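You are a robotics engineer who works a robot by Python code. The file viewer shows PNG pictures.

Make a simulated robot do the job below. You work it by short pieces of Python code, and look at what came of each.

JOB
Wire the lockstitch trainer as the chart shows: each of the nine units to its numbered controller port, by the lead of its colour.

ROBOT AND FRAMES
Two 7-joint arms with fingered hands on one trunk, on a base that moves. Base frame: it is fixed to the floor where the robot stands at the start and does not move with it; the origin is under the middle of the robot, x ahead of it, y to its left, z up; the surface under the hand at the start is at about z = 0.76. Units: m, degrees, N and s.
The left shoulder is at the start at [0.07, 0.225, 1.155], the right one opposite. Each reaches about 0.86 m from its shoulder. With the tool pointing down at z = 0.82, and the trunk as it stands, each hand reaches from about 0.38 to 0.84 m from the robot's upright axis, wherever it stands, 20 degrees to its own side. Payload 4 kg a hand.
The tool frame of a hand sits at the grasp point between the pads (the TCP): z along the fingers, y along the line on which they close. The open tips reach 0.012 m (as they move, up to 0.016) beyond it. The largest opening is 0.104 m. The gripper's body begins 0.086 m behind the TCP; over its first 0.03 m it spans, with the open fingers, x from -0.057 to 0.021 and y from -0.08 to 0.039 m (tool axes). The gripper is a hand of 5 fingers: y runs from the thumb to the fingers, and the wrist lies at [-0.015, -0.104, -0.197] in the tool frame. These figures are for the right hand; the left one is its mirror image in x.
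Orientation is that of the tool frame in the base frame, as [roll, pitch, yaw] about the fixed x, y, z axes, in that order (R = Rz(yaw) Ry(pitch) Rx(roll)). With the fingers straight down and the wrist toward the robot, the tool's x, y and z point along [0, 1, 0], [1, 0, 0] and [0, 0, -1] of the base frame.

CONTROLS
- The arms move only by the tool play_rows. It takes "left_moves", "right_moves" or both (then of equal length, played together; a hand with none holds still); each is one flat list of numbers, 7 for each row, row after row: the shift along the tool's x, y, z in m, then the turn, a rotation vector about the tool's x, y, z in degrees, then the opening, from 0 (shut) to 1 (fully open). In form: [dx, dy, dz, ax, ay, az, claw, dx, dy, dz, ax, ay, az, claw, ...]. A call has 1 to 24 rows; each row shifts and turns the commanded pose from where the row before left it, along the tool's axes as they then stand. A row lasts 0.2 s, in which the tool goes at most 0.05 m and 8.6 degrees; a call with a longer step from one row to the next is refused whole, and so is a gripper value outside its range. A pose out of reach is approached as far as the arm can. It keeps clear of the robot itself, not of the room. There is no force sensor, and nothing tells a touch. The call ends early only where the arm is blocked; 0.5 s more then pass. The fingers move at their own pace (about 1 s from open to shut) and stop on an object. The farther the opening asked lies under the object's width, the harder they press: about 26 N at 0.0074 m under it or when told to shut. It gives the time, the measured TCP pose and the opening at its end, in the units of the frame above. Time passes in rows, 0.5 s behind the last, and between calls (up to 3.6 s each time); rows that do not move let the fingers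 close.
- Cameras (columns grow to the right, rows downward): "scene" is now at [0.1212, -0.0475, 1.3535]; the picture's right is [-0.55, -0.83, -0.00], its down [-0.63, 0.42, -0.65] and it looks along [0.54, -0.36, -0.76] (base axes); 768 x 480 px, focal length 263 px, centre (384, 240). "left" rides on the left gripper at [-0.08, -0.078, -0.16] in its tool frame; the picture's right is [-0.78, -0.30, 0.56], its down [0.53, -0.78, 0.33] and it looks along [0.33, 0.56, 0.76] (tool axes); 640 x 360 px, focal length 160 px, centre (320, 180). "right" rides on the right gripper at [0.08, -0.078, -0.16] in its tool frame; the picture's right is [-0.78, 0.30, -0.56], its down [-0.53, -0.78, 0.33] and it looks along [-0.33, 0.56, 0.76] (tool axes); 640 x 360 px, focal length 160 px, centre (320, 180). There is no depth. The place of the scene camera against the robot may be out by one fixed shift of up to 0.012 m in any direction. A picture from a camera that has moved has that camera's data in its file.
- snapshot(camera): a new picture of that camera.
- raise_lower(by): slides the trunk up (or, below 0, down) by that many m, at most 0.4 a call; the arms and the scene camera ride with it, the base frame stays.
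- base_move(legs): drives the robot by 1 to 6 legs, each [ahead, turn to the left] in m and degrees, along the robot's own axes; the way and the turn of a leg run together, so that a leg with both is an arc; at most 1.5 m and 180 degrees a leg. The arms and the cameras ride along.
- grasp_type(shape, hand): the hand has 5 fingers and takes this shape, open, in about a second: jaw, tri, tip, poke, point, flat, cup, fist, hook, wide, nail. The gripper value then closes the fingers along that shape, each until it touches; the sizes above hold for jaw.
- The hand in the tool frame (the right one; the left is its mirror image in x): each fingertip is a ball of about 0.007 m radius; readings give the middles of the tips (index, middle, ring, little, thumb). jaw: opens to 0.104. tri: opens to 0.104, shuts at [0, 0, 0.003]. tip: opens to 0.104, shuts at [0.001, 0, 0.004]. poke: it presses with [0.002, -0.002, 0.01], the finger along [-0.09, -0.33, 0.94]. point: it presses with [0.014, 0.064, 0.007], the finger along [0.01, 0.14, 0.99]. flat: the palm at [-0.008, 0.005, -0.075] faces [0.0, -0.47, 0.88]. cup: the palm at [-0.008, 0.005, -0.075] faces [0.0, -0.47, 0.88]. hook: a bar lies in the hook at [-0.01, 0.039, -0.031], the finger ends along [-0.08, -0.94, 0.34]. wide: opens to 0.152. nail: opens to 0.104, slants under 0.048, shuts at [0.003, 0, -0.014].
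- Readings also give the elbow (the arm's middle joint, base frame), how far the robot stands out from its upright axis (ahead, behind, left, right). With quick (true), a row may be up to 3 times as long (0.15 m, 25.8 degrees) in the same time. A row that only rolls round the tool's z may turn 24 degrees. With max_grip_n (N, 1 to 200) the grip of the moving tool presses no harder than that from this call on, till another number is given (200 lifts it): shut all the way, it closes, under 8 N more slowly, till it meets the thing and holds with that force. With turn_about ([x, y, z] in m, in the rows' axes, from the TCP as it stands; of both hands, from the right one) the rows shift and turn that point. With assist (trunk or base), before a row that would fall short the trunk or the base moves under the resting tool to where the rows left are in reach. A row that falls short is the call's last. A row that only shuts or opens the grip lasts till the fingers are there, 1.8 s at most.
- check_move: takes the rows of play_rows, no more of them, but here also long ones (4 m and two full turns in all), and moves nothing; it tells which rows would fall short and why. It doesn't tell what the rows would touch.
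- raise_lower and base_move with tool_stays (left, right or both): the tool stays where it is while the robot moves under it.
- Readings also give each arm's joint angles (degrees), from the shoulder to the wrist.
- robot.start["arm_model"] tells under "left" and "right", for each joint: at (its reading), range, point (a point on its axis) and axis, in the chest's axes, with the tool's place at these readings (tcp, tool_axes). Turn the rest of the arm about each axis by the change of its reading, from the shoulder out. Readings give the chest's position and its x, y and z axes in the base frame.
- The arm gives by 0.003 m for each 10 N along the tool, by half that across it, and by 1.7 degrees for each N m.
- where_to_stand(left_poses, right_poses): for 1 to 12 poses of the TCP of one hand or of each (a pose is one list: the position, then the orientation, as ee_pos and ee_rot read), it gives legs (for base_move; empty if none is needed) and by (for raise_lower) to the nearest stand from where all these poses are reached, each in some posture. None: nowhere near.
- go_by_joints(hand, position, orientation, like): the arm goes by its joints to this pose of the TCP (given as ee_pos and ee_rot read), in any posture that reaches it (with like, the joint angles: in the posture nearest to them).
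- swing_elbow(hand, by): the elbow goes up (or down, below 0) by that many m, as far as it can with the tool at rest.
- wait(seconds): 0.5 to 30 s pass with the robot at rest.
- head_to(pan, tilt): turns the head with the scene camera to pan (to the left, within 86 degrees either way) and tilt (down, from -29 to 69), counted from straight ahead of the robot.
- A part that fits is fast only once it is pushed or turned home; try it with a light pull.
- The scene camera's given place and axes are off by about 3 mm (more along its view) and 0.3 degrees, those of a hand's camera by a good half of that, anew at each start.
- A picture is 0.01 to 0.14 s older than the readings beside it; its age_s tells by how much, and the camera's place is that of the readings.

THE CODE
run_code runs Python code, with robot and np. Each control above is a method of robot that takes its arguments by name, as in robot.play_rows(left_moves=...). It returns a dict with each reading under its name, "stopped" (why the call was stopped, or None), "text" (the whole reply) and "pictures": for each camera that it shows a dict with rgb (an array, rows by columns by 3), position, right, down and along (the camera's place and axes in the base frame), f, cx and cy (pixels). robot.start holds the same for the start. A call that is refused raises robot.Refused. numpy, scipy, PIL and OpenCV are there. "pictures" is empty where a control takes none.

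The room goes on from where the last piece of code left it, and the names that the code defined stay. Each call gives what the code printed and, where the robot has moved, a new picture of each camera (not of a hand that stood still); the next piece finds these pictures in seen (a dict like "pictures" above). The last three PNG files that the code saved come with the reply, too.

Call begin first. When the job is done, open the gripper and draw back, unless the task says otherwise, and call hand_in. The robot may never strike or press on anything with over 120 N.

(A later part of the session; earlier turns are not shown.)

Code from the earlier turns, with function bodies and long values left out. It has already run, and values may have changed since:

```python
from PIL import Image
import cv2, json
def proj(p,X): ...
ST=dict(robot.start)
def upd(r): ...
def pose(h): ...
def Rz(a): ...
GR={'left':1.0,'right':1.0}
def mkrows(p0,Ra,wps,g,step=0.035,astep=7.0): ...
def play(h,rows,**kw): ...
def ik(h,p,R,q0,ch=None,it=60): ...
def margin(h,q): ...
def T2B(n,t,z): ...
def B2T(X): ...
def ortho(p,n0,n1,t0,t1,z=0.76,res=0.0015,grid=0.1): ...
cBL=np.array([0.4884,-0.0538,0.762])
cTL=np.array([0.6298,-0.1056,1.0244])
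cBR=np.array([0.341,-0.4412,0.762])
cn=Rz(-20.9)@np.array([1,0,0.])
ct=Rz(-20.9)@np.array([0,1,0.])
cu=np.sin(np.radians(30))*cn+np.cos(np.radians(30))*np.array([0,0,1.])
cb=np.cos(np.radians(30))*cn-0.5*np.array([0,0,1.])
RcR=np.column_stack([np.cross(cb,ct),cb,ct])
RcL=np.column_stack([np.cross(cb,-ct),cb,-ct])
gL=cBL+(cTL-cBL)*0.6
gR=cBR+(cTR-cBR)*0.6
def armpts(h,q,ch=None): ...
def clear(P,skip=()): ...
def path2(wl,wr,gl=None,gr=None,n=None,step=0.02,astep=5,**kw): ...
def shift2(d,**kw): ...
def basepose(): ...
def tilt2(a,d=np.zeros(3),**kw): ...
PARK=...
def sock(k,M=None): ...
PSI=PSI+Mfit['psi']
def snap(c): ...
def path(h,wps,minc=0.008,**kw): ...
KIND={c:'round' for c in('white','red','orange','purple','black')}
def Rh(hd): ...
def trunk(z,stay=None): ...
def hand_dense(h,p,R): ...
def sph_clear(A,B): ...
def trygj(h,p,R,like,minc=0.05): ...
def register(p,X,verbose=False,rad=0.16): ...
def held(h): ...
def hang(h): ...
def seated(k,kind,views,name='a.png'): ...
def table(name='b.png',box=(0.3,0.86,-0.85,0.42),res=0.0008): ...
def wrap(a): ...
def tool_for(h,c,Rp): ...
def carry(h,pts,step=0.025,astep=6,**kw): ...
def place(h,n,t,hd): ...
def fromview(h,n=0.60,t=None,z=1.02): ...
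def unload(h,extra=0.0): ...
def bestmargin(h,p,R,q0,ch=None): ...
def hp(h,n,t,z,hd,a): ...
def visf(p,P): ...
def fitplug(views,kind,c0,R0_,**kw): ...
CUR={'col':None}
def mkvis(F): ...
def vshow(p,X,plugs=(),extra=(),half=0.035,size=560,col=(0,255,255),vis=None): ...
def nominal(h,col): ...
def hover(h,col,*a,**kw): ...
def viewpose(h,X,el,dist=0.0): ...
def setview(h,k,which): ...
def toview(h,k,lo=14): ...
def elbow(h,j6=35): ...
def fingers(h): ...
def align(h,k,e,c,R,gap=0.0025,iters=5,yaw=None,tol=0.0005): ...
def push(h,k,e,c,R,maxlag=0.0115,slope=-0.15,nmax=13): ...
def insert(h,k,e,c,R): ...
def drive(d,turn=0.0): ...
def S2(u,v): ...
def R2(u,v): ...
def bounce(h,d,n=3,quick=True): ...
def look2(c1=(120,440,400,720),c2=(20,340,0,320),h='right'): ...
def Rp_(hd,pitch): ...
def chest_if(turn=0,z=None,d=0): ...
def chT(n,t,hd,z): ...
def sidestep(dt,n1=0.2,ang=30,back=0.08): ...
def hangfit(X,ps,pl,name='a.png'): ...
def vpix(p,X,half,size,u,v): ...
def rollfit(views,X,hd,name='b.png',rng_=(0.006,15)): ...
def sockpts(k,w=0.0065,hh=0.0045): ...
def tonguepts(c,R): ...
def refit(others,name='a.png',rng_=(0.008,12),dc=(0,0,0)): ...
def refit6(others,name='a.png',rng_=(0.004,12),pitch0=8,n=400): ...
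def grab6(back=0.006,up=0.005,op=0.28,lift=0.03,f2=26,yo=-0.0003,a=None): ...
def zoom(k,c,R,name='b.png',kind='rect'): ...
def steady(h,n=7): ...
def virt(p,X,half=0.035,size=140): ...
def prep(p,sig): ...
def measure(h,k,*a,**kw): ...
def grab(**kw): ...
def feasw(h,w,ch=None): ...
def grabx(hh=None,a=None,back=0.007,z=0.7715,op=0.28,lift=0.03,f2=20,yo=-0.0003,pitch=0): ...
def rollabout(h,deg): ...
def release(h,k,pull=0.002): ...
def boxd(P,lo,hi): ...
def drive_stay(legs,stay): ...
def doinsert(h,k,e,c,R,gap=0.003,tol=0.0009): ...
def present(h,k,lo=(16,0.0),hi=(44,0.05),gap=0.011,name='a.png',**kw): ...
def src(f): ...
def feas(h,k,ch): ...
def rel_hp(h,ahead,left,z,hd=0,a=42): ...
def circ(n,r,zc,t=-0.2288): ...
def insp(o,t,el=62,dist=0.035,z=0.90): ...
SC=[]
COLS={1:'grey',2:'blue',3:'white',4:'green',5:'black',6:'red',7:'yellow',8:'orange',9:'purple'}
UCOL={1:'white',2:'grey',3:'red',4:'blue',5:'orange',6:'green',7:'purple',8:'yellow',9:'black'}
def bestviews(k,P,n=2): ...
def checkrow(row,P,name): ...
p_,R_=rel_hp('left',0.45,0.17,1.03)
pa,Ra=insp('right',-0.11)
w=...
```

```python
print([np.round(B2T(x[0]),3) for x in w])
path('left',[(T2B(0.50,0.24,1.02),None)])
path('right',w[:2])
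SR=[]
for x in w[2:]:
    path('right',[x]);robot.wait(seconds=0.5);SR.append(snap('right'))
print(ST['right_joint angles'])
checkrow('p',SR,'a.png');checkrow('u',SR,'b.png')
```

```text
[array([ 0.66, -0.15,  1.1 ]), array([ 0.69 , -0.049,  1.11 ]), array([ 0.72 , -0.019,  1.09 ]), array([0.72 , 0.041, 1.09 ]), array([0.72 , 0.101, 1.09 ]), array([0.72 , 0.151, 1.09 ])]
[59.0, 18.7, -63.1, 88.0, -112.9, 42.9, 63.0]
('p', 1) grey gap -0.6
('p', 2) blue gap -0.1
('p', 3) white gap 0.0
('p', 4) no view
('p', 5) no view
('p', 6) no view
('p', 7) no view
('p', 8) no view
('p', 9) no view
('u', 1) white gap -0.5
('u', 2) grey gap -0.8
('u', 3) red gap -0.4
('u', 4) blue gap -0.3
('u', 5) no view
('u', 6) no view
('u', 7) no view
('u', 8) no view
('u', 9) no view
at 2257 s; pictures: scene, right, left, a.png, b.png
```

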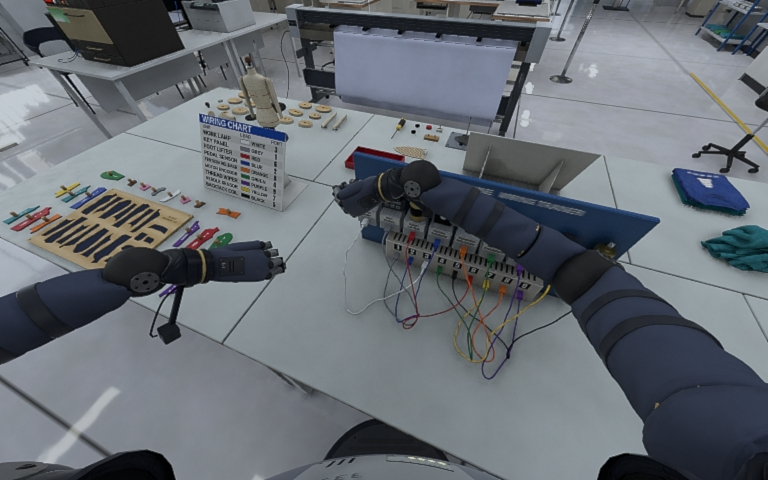

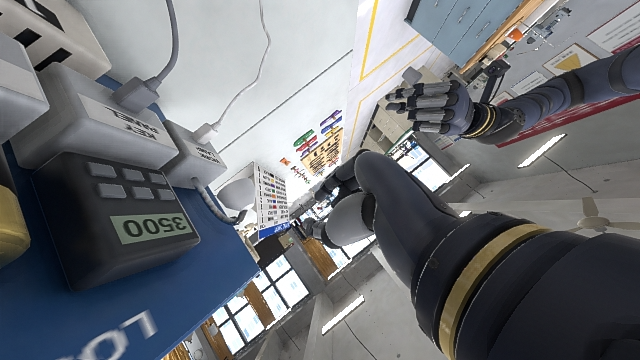

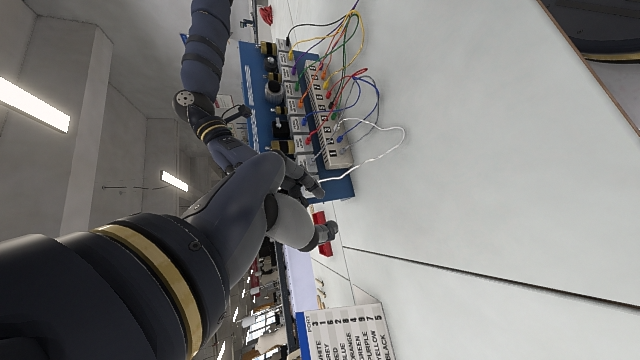

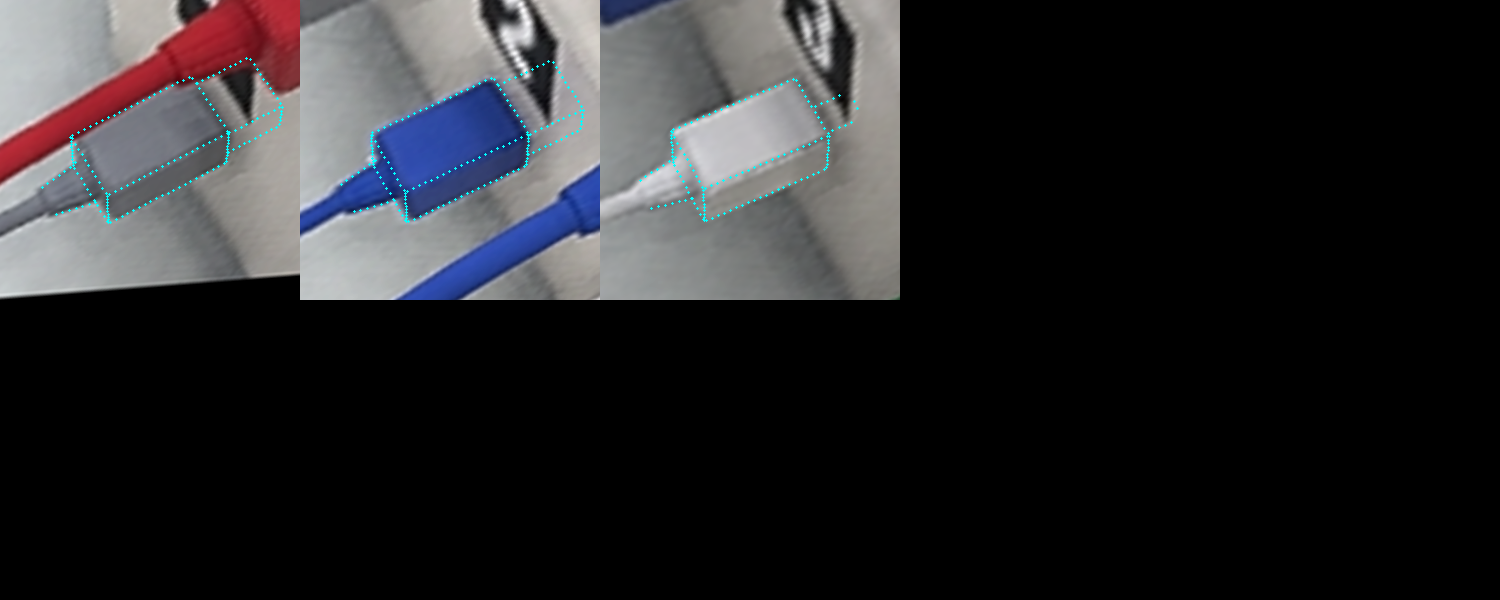

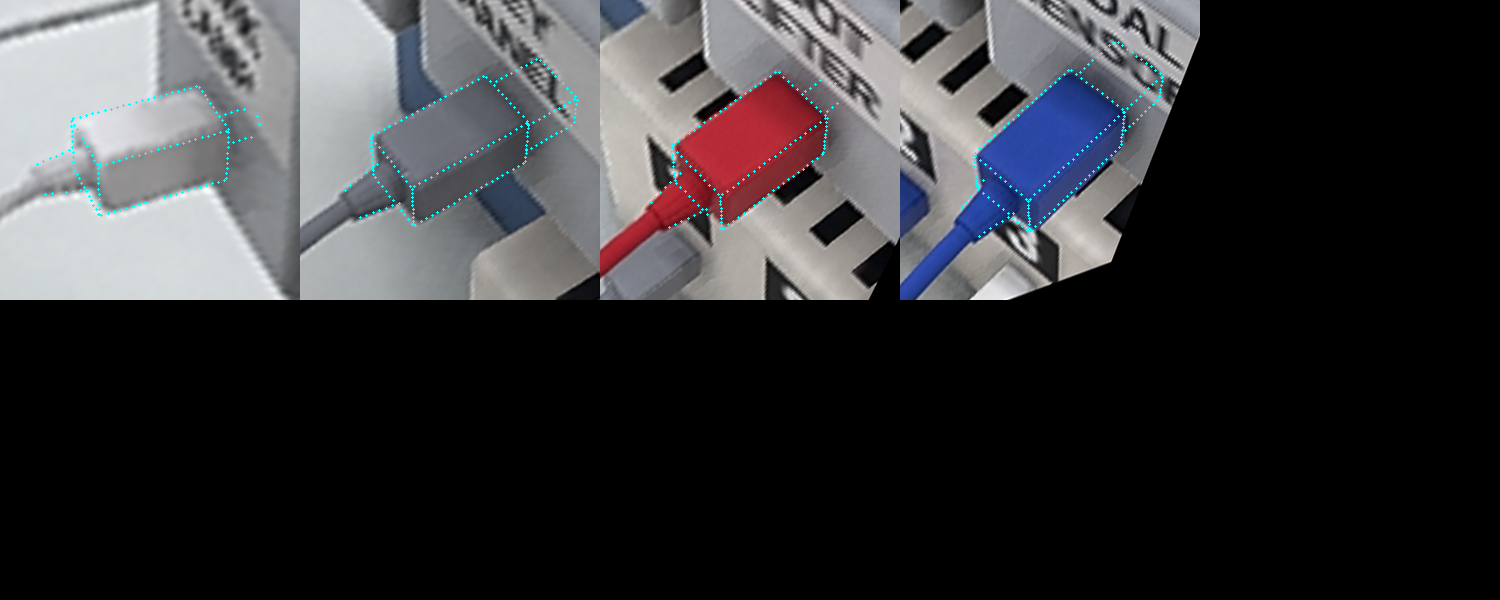

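```python
path('right',[(pose('right')[0]+T2B(-0.05,-0.12,0.02),None)])
p_,R_=rel_hp('right',0.45,-0.17,1.05)
if feasw('right',[(p_,R_)]): path('right',[(p_,R_)])
path('left',[rel_hp('left',0.45,0.17,1.03)])
print(ST['left_joint angles'],ST['right_joint angles'])
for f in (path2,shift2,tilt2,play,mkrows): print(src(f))
print(PARK)
for nm in ('cBL','cTL','cBR','cTR','GL','GRt'): print(nm,np.round(B2T(np.r_[globals()[nm],0.762][:3]),4))
print('cn',np.round(B2T(cn),3),'ct',np.round(B2T(ct),3),'cu',np.round(B2T(cu),3),'cb',np.round(B2T(cb),3),gL,gR)
for R_ in (RcL,RcR,PARK['RL'] if 'RL' in PARK else np.eye(3)): print(np.round(Rz(-PSI)@R_,2))
p=snap('scene');im=ortho(p,0.3,0.86,-0.6,0.4,0.766,0.0008,0.1)
def px(n,t): return (int((0.4-t)/0.0008),int((0.86-n)/0.0008))
a_,b_=B2T(np.r_[cBL[:2],0]),B2T(np.r_[cBR[:2],0])
cv2.polylines(im,[np.array([px(a_[0],a_[1]),px(b_[0],b_[1]),px(b_[0]+0.19,b_[1]+0.007),px(a_[0]+0.19,a_[1]+0.007)])],True,(255,255,0),1)
Image.fromarray(im).save('b.png')
```

```text
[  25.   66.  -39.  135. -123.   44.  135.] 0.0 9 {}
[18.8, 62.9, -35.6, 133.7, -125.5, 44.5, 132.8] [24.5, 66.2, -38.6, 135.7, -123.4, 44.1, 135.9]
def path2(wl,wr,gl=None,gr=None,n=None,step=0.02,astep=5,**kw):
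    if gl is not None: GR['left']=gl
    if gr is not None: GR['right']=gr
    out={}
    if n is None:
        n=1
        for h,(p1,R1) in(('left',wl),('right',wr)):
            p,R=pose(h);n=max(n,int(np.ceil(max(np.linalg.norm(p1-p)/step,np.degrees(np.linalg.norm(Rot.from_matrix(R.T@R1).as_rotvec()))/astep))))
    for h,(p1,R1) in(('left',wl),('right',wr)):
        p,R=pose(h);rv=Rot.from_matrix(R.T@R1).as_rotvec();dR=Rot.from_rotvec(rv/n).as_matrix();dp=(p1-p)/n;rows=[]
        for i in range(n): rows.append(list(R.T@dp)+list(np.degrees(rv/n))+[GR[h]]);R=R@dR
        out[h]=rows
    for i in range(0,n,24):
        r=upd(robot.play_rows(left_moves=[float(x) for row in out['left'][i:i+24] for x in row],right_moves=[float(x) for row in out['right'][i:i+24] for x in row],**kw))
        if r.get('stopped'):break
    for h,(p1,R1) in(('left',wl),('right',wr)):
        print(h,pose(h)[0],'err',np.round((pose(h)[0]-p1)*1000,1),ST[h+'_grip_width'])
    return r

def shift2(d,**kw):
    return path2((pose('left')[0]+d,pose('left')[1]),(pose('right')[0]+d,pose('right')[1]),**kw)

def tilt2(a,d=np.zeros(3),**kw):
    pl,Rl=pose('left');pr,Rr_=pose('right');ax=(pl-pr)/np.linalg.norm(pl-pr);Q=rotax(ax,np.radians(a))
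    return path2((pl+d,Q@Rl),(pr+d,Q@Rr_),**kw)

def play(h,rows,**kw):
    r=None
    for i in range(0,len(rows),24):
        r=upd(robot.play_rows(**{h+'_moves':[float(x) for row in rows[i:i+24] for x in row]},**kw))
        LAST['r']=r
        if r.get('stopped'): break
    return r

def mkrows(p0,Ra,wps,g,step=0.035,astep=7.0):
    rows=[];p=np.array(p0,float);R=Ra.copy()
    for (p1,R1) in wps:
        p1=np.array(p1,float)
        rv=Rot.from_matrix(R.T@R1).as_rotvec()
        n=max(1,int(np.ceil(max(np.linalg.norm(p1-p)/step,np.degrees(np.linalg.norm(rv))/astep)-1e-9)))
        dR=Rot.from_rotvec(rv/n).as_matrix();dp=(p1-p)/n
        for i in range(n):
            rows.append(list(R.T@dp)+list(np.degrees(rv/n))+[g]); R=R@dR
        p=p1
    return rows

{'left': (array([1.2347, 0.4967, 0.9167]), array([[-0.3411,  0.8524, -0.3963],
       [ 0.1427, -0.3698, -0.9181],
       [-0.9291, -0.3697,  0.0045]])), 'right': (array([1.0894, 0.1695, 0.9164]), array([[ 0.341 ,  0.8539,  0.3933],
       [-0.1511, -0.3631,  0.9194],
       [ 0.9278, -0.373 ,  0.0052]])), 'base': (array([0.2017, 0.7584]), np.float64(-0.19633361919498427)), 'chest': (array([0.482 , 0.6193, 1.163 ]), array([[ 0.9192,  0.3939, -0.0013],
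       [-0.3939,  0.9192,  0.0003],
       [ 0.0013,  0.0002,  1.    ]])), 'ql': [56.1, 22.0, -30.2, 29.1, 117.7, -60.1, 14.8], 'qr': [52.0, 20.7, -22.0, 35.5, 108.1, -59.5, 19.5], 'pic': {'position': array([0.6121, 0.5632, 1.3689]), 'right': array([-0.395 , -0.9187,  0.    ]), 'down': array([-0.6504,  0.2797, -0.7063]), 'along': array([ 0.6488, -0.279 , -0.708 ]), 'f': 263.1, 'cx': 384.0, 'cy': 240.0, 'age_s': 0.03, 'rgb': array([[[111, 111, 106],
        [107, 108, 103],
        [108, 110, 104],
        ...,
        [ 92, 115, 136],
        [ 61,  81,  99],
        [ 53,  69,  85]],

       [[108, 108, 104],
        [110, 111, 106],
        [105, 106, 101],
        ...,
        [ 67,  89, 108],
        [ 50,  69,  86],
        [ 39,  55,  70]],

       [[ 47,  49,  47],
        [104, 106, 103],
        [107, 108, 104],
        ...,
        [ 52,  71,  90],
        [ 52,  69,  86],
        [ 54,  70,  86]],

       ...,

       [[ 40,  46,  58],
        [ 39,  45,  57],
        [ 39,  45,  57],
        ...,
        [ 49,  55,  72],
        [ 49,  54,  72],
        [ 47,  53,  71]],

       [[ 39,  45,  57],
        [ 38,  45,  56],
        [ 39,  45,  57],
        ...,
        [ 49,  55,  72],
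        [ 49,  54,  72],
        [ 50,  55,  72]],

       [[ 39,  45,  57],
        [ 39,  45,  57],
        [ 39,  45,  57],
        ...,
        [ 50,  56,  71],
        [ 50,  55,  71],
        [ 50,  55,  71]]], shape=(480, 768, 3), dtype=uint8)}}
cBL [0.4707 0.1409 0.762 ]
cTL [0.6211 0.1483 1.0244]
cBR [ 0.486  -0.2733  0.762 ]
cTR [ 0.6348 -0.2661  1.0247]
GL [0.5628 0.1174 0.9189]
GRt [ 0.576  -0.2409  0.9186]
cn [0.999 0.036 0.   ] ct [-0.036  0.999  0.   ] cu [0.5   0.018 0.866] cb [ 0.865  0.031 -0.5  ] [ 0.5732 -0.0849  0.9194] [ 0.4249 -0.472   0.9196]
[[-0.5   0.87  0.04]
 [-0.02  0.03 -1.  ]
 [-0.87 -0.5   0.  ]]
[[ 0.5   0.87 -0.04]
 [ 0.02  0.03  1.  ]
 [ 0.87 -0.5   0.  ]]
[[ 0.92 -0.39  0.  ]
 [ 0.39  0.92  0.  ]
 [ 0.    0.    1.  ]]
at 2262 s; pictures: scene, right, left, b.png
```

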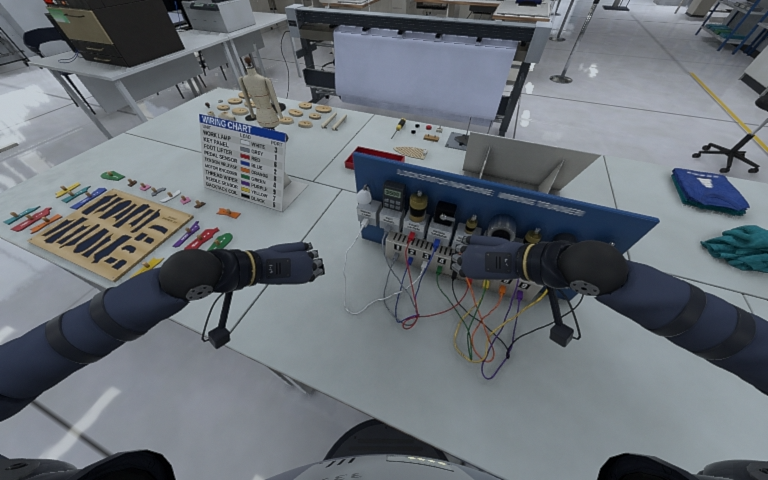

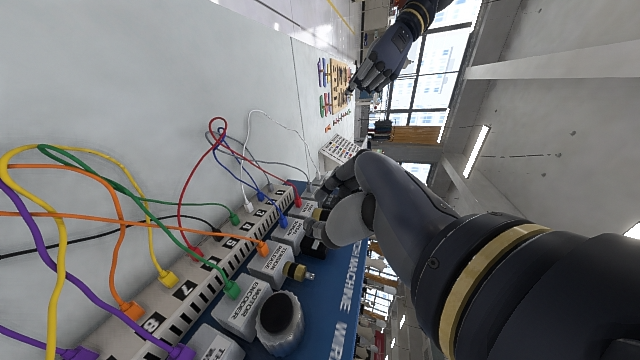

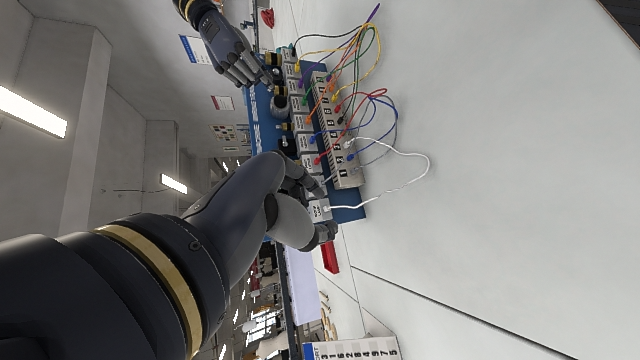

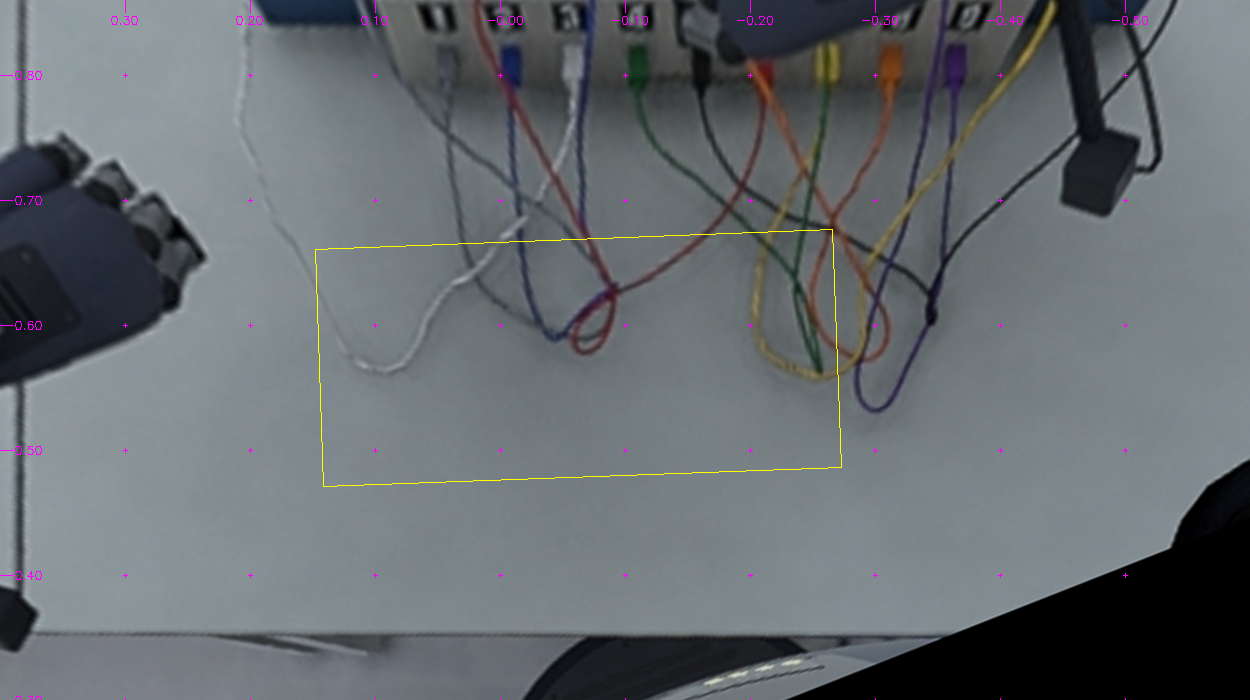

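```python
drive(-0.16)
(n_,t_),hd_=basepose()
upd(robot.base_move(legs=[[0,90-hd_]]));(n_,t_),hd_=basepose();print(n_,t_,hd_)
upd(robot.base_move(legs=[[0.76-t_,0]]));(n_,t_),hd_=basepose();print(n_,t_,hd_)
upd(robot.base_move(legs=[[0,-hd_]]));print(basepose())
print(ST['text'][-900:] if 'text' in ST else list(ST.keys()))
```

```text
(array([ 0.0186, -0.2237]), np.float64(21.41859465663716))
0.016305401406380527 -0.22342549963013802 88.72611969889749
0.03924475939808538 0.7698301753372534 88.52365294770053
(array([0.0399, 0.7689]), np.float64(1.5589949388599997))
eft_fingertips: [[-0.006, 0.0577, 0.0035], [0.011, 0.0593, 0.0037], [0.0284, 0.06, 0.0005], [0.0425, 0.0573, -0.0193], [0.0006, -0.0593, 0.0017]]
left_joint angles: [115.5, -0.4, -86.3, 70.9, -102.1, 89.8, -109.0]
left_elbow: [0.3682, 0.2009, 1.2972]
right_ee_pos: [0.3388, -0.4952, 1.1588]
right_ee_rot: [179.9, 0.0, 90.0]
right_grip_width: 0.1038
right_shape: jaw
right_fingertips: [[0.0057, 0.0578, 0.0034], [-0.0117, 0.0584, 0.0044], [-0.0283, 0.059, -0.0007], [-0.0437, 0.0572, -0.0195], [0.0001, -0.059, 0.0019]]
right_joint angles: [2.8, 75.1, 56.3, 113.2, 86.4, -114.1, 11.6]
right_elbow: [0.0847, -0.5479, 1.0878]
trunk travel left (down, up): [-0.65, 0.29]
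robot x, y, heading: [0.002, -0.0037, -0.0]
stands out: [0.646, 0.27, 0.308, 0.61]
chest position: [-0.0002, -0.0007, 1.1548]
chest axes: [[1.0, 0.0, -0.0002], [0.0, 1.0, 0.0002], [0.0002, -0.0002, 1.0]]
head pan, tilt: [-33.6, 49.6]
at 2276 s; pictures: scene, right, left
```

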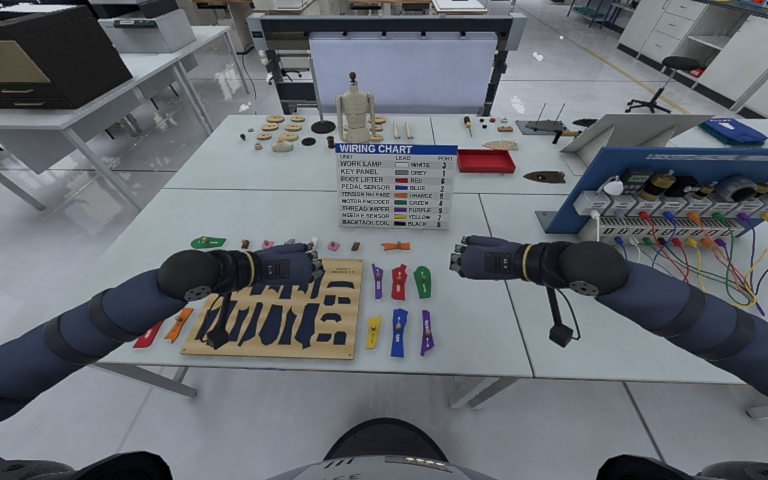

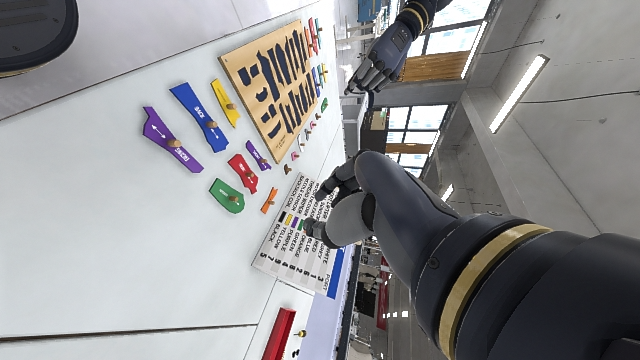

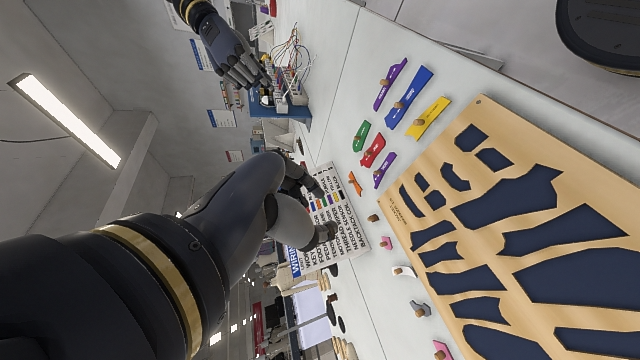

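```python
CW=np.linalg.norm(np.r_[cBL[:2],0]-np.r_[cBR[:2],0]);print(CW,cBL,cTL,np.linalg.norm(np.r_[cTL]-np.r_[cBL[:2],0.762]))
def chartpts(n,t,yaw):
    # n,t: middle of the front bottom edge
    f=T2B(np.cos(np.radians(yaw)),np.sin(np.radians(yaw)),0);l=T2B(-np.sin(np.radians(yaw)),np.cos(np.radians(yaw)),0)
    m=T2B(n,t,0.762);up=0.15*f+np.array([0,0,0.2625])
    return np.array([m+l*CW/2,m-l*CW/2,m+l*CW/2+up,m-l*CW/2+up]),f,l
PC=[snap(x) for x in('scene','left','right')]
P4,_,_=chartpts(0.848,0.761,-0.8)
ims=[np.hstack([vshow(p,X,half=0.04,size=300,extra=[X]) for X in P4]) for p in PC]
Image.fromarray(np.vstack(ims)).save('a.png')
a_,b_=B2T(np.r_[cBL[:2],0]),B2T(np.r_[cBR[:2],0]);CH0=((a_[0]+b_[0])/2,(a_[1]+b_[1])/2,np.degrees(np.arctan2(b_[0]-a_[0],a_[1]-b_[1])));print(CH0)
```

```text
0.4144942942912483 [ 0.4884 -0.0538  0.762 ] [ 0.6298 -0.1056  1.0244] 0.30254084021830835
(np.float64(0.4783801520819768), np.float64(-0.06621759655880538), np.float64(2.1175567692611788))
at 2276 s; pictures: a.png
```

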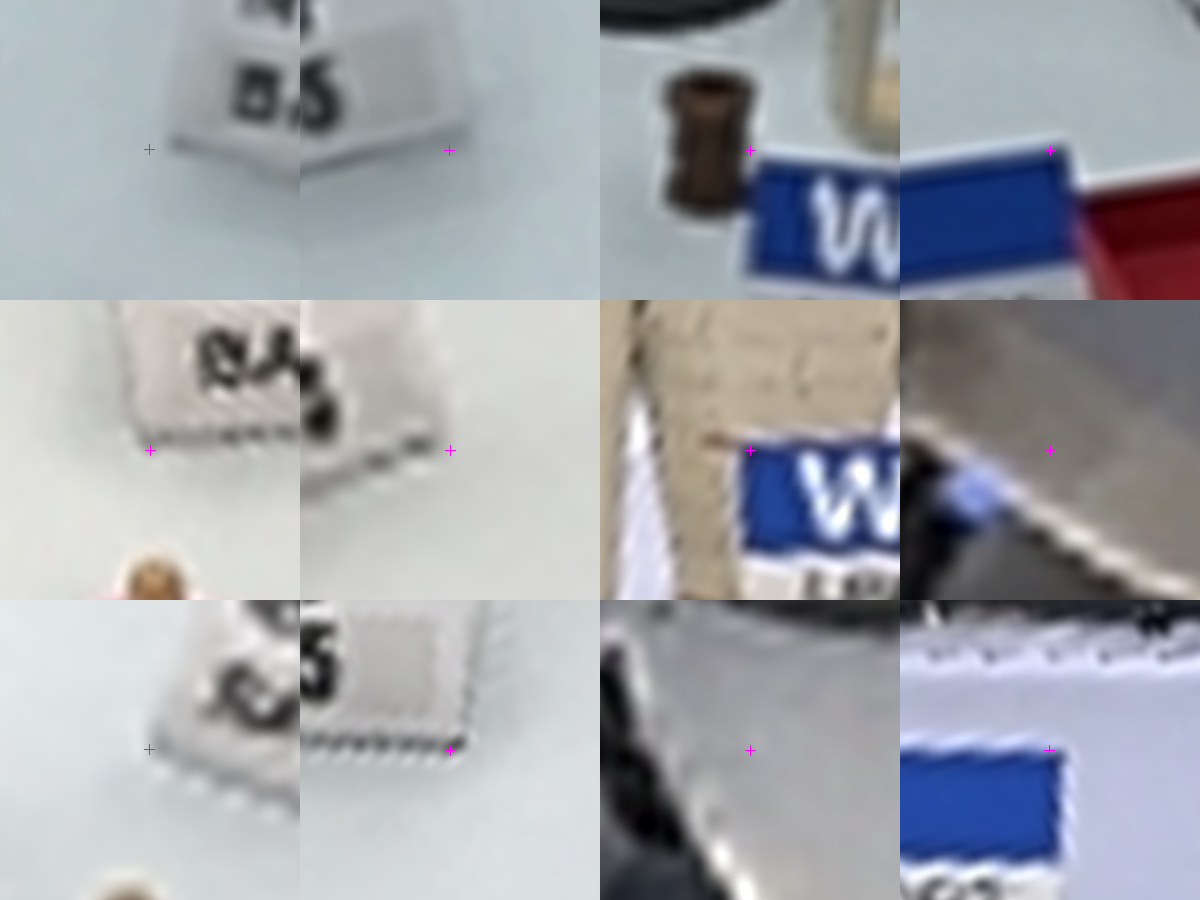

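```python
def gposes(n,t,yaw,s=0.215,out=0.0,dz=0.0):
    _,f,l=chartpts(n,t,yaw);Z=np.array([0,0,1.]);m=T2B(n,t,0.762+dz)+s*(0.5*f+0.866*Z)+0.002*(0.866*f-0.5*Z);Q=Rz(yaw-CH0[2])
    return (m+l*(CW/2-0.028+out),Q@RcL),(m-l*(CW/2-0.028+out),Q@RcR)
print([np.round(B2T(x[0]),4) for x in gposes(*CH0,s=0.181)])
CH1=(0.851,0.760,-0.8)
seed={'left':np.array(PARK['ql']),'right':np.array(PARK['qr'])}
def feas2(W,ch,sd=None):
    out=[]
    for h_,w in zip(('left','right'),W):
        q,e_=ik(h_,*w,(sd or seed)[h_],ch,it=150);out+=[np.round(q).astype(int).tolist(),round(float(e_),3),round(margin(h_,q).min()),round(float(clear(armpts(h_,q,ch)[1:])['table']),3)]
    return out
for nb in (0.2,0.22):
  for z in (1.12,1.17,1.22):
    for o in (0,0.09): print(nb,z,o,feas2(gposes(*CH1,out=o),chT(nb,0.769,0,z)))
print('set down')
for nb in (-0.12,-0.05):
    for nn in (0.365,0.465):
        for o in (0,0.09): print(nb,nn,o,feas2(gposes(nn,CH0[1],CH0[2],out=o),chT(nb,CH0[1]-0.02,2,1.17)))
```

```text
[array([0.5639, 0.1163, 0.9177]), array([ 0.5772, -0.2419,  0.9177])]
0.2 1.12 0 [[66, 22, -37, 30, 113, -62, 33], 0.0, 28, 0.126, [62, 23, -27, 35, 104, -63, 37], 0.0, 33, 0.126]
0.2 1.12 0.09 [[74, 23, -35, 7, 114, -73, 20], 0.012, 5, 0.128, [74, 24, -26, 7, 106, -74, 20], 0.008, 5, 0.127]
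0.2 1.17 0 [[70, 15, -34, 8, 115, -66, 18], 0.0, 6, 0.126, [62, 20, -26, 22, 106, -64, 25], 0.0, 20, 0.126]
0.2 1.17 0.09 [[70, 22, -34, 7, 116, -71, 16], 0.022, 5, 0.131, [69, 24, -24, 7, 107, -72, 16], 0.018, 5, 0.13]
0.2 1.22 0 [[66, 14, -33, 7, 116, -63, 13], 0.013, 5, 0.13, [65, 16, -23, 7, 107, -65, 13], 0.009, 5, 0.129]
0.2 1.22 0.09 [[69, 20, -32, 4, 116, -70, 9], 0.035, 2, 0.158, [67, 22, -22, 4, 107, -71, 10], 0.03, 2, 0.147]
0.22 1.12 0 [[60, 27, -37, 43, 112, -59, 40], 0.0, 41, 0.126, [56, 27, -27, 46, 104, -61, 42], 0.0, 44, 0.126]
0.22 1.12 0.09 [[69, 27, -35, 19, 115, -72, 25], 0.0, 17, 0.126, [64, 29, -25, 26, 107, -73, 29], 0.0, 24, 0.126]
0.22 1.17 0 [[58, 24, -36, 35, 114, -59, 31], 0.0, 33, 0.126, [55, 24, -26, 39, 105, -61, 33], 0.0, 37, 0.126]
0.22 1.17 0.09 [[69, 23, -34, 7, 116, -73, 15], 0.007, 5, 0.128, [69, 24, -24, 7, 107, -74, 15], 0.003, 5, 0.127]
0.22 1.22 0 [[61, 17, -33, 16, 116, -63, 17], 0.0, 14, 0.126, [56, 20, -24, 25, 107, -63, 21], 0.0, 23, 0.126]
0.22 1.22 0.09 [[65, 22, -32, 7, 117, -70, 11], 0.02, 5, 0.132, [64, 24, -22, 7, 108, -72, 11], 0.016, 5, 0.131]
set down
-0.12 0.365 0 [[30, 48, -32, 88, 114, -43, 50], 0.0, 50, 0.126, [26, 42, -22, 88, 104, -49, 54], 0.0, 56, 0.126]
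-0.12 0.365 0.09 [[28, 52, -25, 78, 123, -55, 39], 0.0, 41, 0.126, [25, 46, -15, 78, 113, -59, 43], 0.0, 51, 0.126]
-0.12 0.465 0 [[47, 34, -35, 59, 113, -53, 41], 0.0, 51, 0.126, [45, 30, -26, 58, 105, -57, 42], 0.0, 53, 0.126]
-0.12 0.465 0.09 [[51, 36, -31, 45, 118, -65, 31], 0.0, 43, 0.126, [49, 33, -22, 44, 109, -68, 32], 0.0, 42, 0.126]
-0.05 0.365 0 [[16, 57, -27, 103, 117, -36, 51], 0.0, 41, 0.126, [12, 49, -17, 104, 105, -43, 57], 0.0, 40, 0.126]
-0.05 0.365 0.09 [[10, 61, -16, 93, 130, -48, 38], 0.0, 34, 0.126, [8, 53, -7, 94, 118, -53, 45], 0.0, 46, 0.126]
-0.05 0.465 0 [[35, 44, -33, 80, 114, -46, 48], 0.0, 50, 0.126, [31, 39, -24, 80, 104, -52, 51], 0.0, 60, 0.126]
-0.05 0.465 0.09 [[35, 47, -27, 70, 121, -57, 38], 0.0, 43, 0.126, [32, 42, -18, 70, 112, -62, 41], 0.0, 52, 0.126]
at 2276 s; pictures: none, as the robot has not moved
```

```python
for h_ in('left','right'): upd(robot.grasp_type(shape='jaw',hand=h_));GR[h_]=1.0
W=gposes(0.45,0.769,1.5,out=0.07,dz=0.16)
for h_,w in zip(('left','right'),W):
    like=np.array([25,52,-22,88,118,-52,42.])
    print(h_,np.round(B2T(w[0]),3),ik(h_,*w,like,it=100))
    trygj(h_,*w,like)
print(ST['left_joint angles'],ST['right_joint angles'])
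```

```text
left [0.553 1.021 1.107] (array([ 11.1951,  60.7554, -15.6568, 101.035 , 122.5059, -44.1761,  48.1879]), np.float64(4.0639306685512064e-05))
ok [ 11.  61. -16. 101. 123. -44.  48.] [11.0, 60.6, -15.4, 101.0, 122.3, -44.2, 48.2]
right [0.566 0.523 1.107] (array([  9.2206,  61.7813, -12.8204,  98.5797, 125.7086, -46.6728,  44.9733]), np.float64(5.476352587949497e-05))
ok [  9.  62. -13.  99. 126. -47.  45.] [9.0, 61.3, -12.2, 98.7, 124.8, -46.8, 45.6]
[11.1, 60.5, -15.4, 100.9, 122.2, -44.3, 48.2] [9.0, 61.3, -12.2, 98.7, 124.8, -46.8, 45.6]
at 2291 s; pictures: scene, right, left
```

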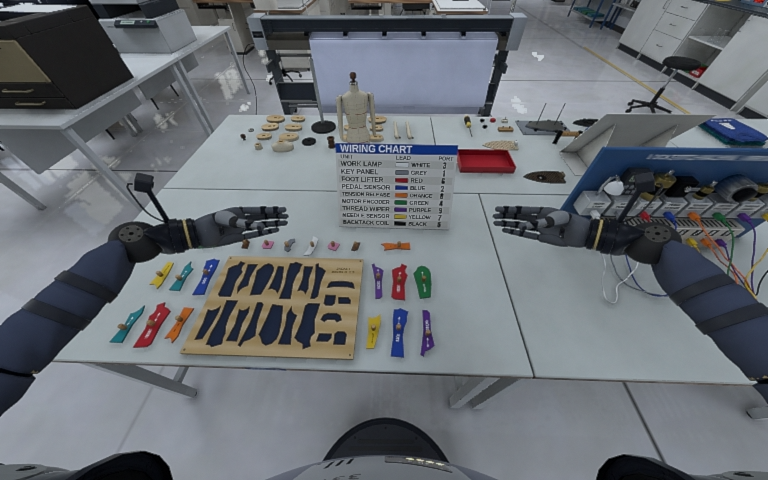

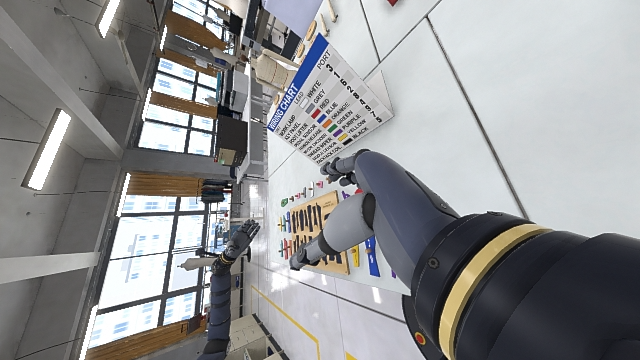

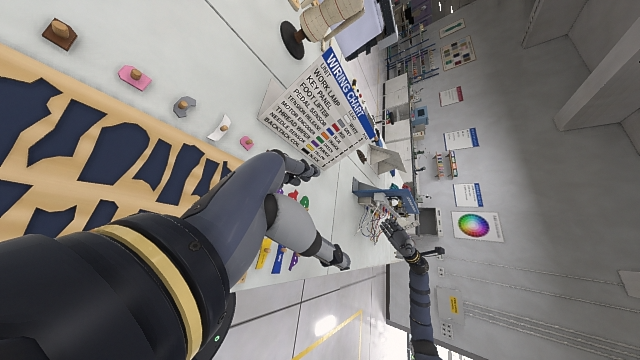

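```python
trunk(1.20)
drive(0,-1.5) if abs(basepose()[1])>1 else None
drive(0.22-basepose()[0][0])
trunk(1.13,'both')
print(np.round(B2T(pose('left')[0]),3),np.round(B2T(pose('right')[0]),3),ST['left_elbow'],ST['right_elbow'],ST['stands out'] if 'stands out' in ST else '')
W=gposes(*CH1,out=0.07)
for h_,w in zip(('left','right'),W): print(feasw(h_,[w]))
```

```text
(array([0.0401, 0.7689]), np.float64(0.05022979478727052))
(array([0.223 , 0.7697]), np.float64(0.1044242539201079))
[0.739 1.008 1.006] [0.74 0.51 1.01] [0.8221, 1.0585, 1.0046] [0.4067, 0.0922, 1.0096] [0.586, 0.27, 0.601, 0.601]
[ 66.  26. -32.  23. 112. -70.  27.] 0.0 21 {'chart': 0.054}
True
[ 62.  30. -31.  30. 112. -68.  30.] 0.0 28 {'chart': 0.056, 'panel': 0.048}
True
at 2301 s; pictures: scene, right, left
```

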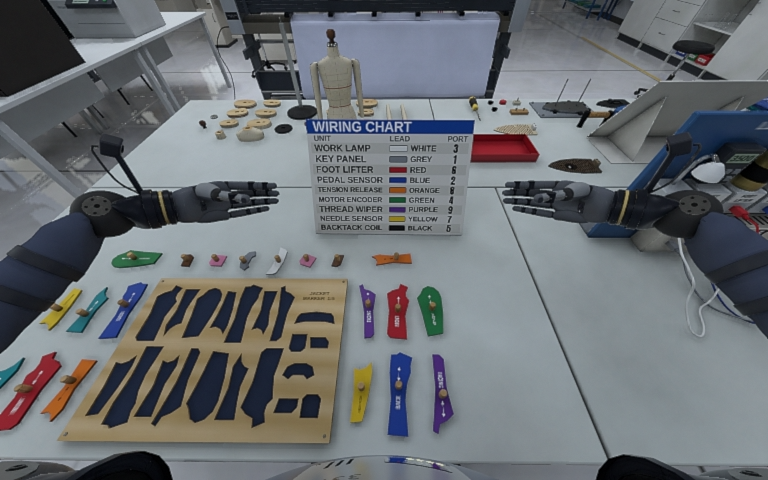

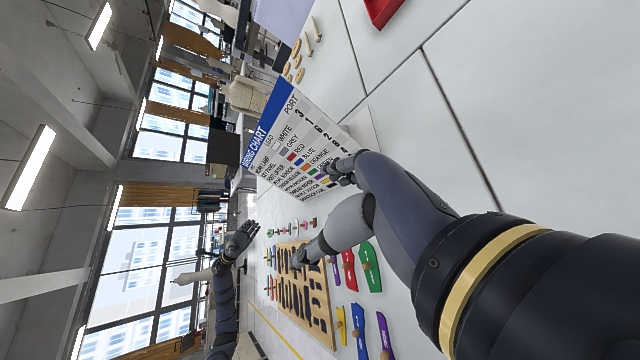

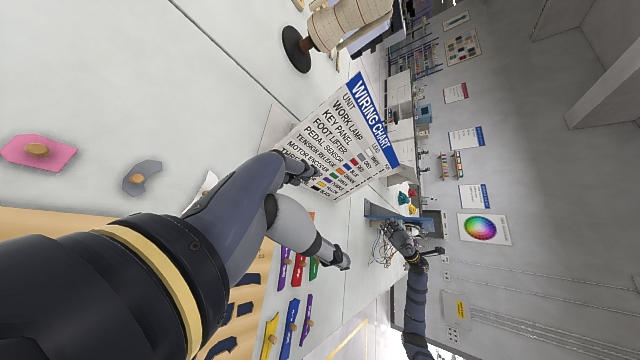

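```python
path2(*W,gl=0.6,gr=0.6,step=0.02)
print(ST['left_joint angles'],ST['right_joint angles'])
P4,f_,l_=chartpts(*CH1)
G0=gposes(*CH1,out=0.028)
ims=[]
for x,i in(('left',0),('right',1)):
    p=snap(x);edge=[P4[i]+(P4[i+2]-P4[i])*s for s in np.linspace(0,1,12)]
    ims.append(vshow(p,G0[i][0],half=0.13,size=600,extra=edge))
Image.fromarray(np.hstack(ims)).save('a.png')
```

```text
left [1.2816 0.5526 0.9464] err [ 1.3  0.4 -0.8] 0.0622
right [1.0766 0.0965 0.9451] err [-3.   0.6 -2.1] 0.0617
[66.3, 25.1, -30.1, 21.8, 110.2, -70.7, 26.2] [61.6, 29.4, -28.5, 29.9, 110.7, -69.3, 29.6]
at 2306 s; pictures: scene, right, left, a.png
```

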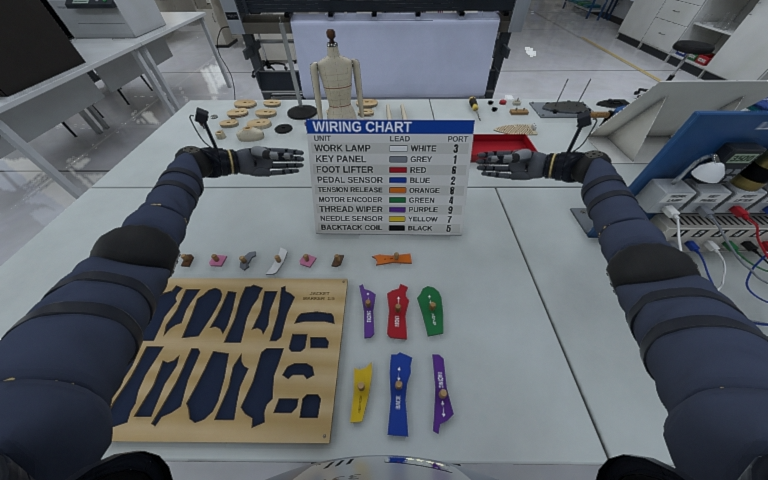

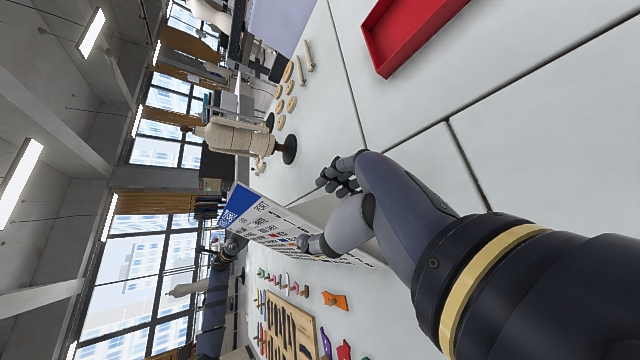

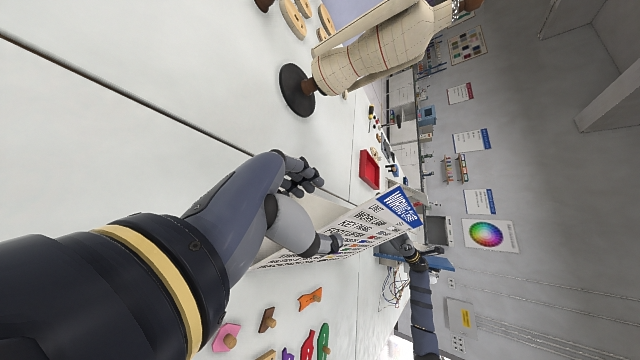

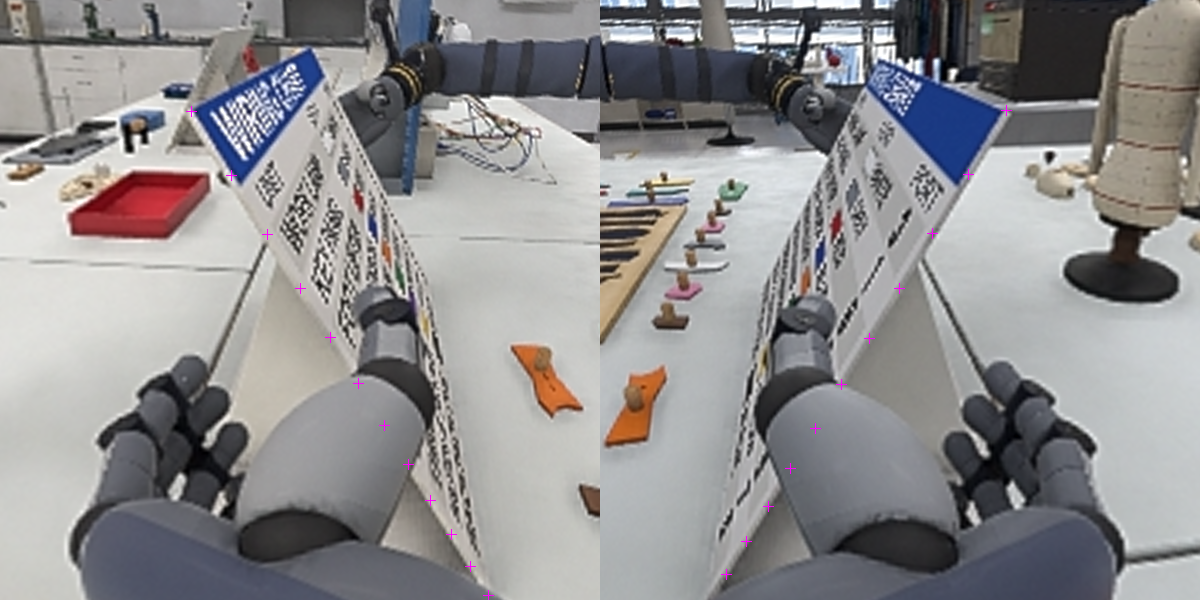

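```python
W0=gposes(*CH1,out=0.0)
path2(*W0,step=0.012)
for fN,n_ in((6,1),(18,2)):
    GR['left']=GR['right']=0.0
    upd(robot.play_rows(left_moves=[0,0,0,0,0,0,0.0]*n_,right_moves=[0,0,0,0,0,0,0.0]*n_,max_grip_n=fN))
    print(ST['left_grip_width'],ST['right_grip_width'])
GRASP=(pose('left'),pose('right'))
shift2(np.array([0,0,0.025]),step=0.006)
P4,f_,l_=chartpts(*CH1);ims=[]
for x,i in(('left',0),('right',1)):
    p=snap(x);edge=[P4[i]+(P4[i+2]-P4[i])*s+[0,0,0.025] for s in np.linspace(0,1,12)]
    ims.append(vshow(p,W0[i][0],half=0.17,size=600,extra=edge))
Image.fromarray(np.hstack(ims)).save('a.png')
```

```text
left [1.2504 0.4866 0.9478] err [-1.7 -1.5  0.6] 0.0622
right [1.1103 0.1593 0.9466] err [ 2.5 -0.7 -0.6] 0.0617
0.0 0.0034
0.0 0.0004
left [1.2531 0.4873 0.973 ] err [ 3.   0.9 -0.3] 0.0
right [1.1093 0.16   0.9719] err [0.2 0.5 0.4] 0.0004
at 2314 s; pictures: scene, right, left, a.png
```

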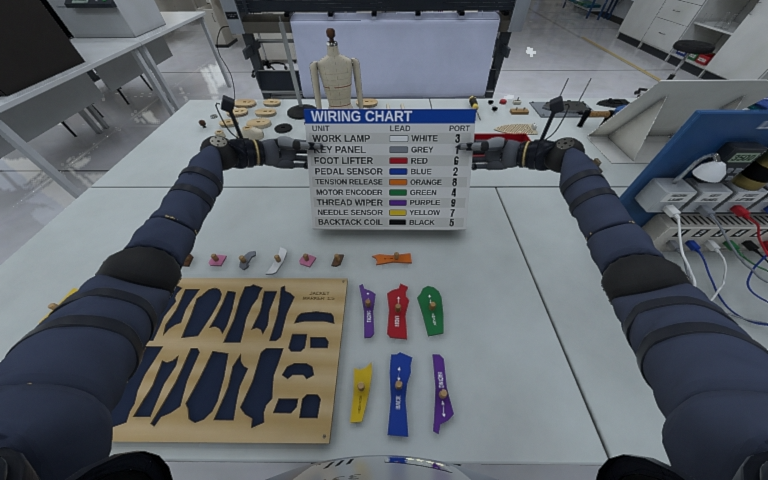

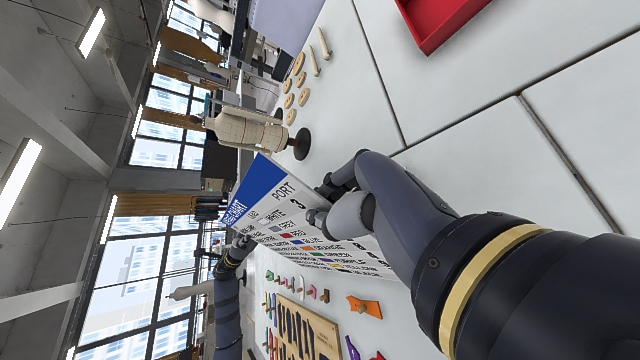

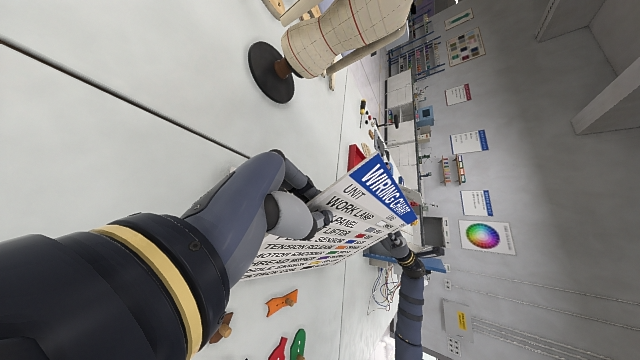

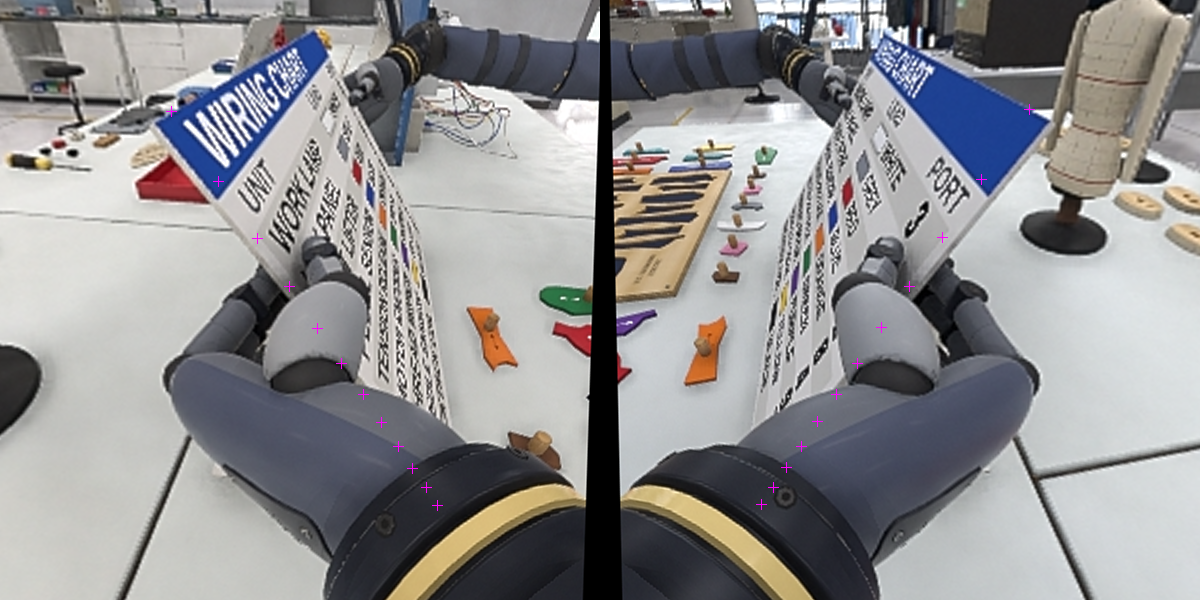

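```python
shift2(T2B(-0.01,0,0.06),step=0.01)
def chartmodel(x):
    # x: n,t,z of the front bottom middle, yaw, tilt(back +)
    n,t,z,yaw,tl=x
    f=T2B(np.cos(np.radians(yaw)),np.sin(np.radians(yaw)),0);l=T2B(-np.sin(np.radians(yaw)),np.cos(np.radians(yaw)),0);Z=np.array([0,0,1.])
    m=T2B(n,t,z);a=np.radians(29.75+tl);up=0.3025*(np.sin(a)*f+np.cos(a)*Z);bk=0.19*(np.cos(np.radians(tl))*f-np.sin(np.radians(tl))*Z)
    return np.array([m+l*CW/2,m-l*CW/2,m+l*CW/2+up,m-l*CW/2+up,m+l*CW/2+bk,m-l*CW/2+bk])
def chartguess(tl,s=0.215):
    pl,pr=B2T(pose('left')[0]),B2T(pose('right')[0]);mid=(pl+pr)/2;yaw=np.degrees(np.arctan2(pr[0]-pl[0],pl[1]-pr[1]));a=np.radians(29.75+tl)
    d=s*np.sin(a)+0.002
    return np.array([mid[0]-d*np.cos(np.radians(yaw)),mid[1]-d*np.sin(np.radians(yaw)),mid[2]-s*np.cos(a)+0.001,yaw,tl])
def showchart(x,name='a.png'):
    P=chartmodel(x);PC=[snap(c) for c in('scene','left','right')]
    ims=[np.hstack([vshow(PC[0],X,half=0.04,size=300,extra=[X]) for X in P[:4]]),
         np.hstack([vshow(PC[1],P[2],half=0.04,size=300,extra=[P[2]]),vshow(PC[2],P[3],half=0.04,size=300,extra=[P[3]]),vshow(PC[1],P[1],half=0.06,size=300,extra=[P[1]]),vshow(PC[2],P[0],half=0.06,size=300,extra=[P[0]])])]
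    Image.fromarray(np.vstack(ims)).save(name)
xg=chartguess(7);print(xg);showchart(xg)
```

```text
left [1.2418 0.4923 1.0324] err [-2.1  1.1 -0.6] 0.0
right [1.1011 0.164  1.0312] err [ 1.   0.1 -0.7] 0.0
[ 0.8201  0.7595  0.8605 -0.25    7.    ]
at 2316 s; pictures: scene, right, left, a.png
```

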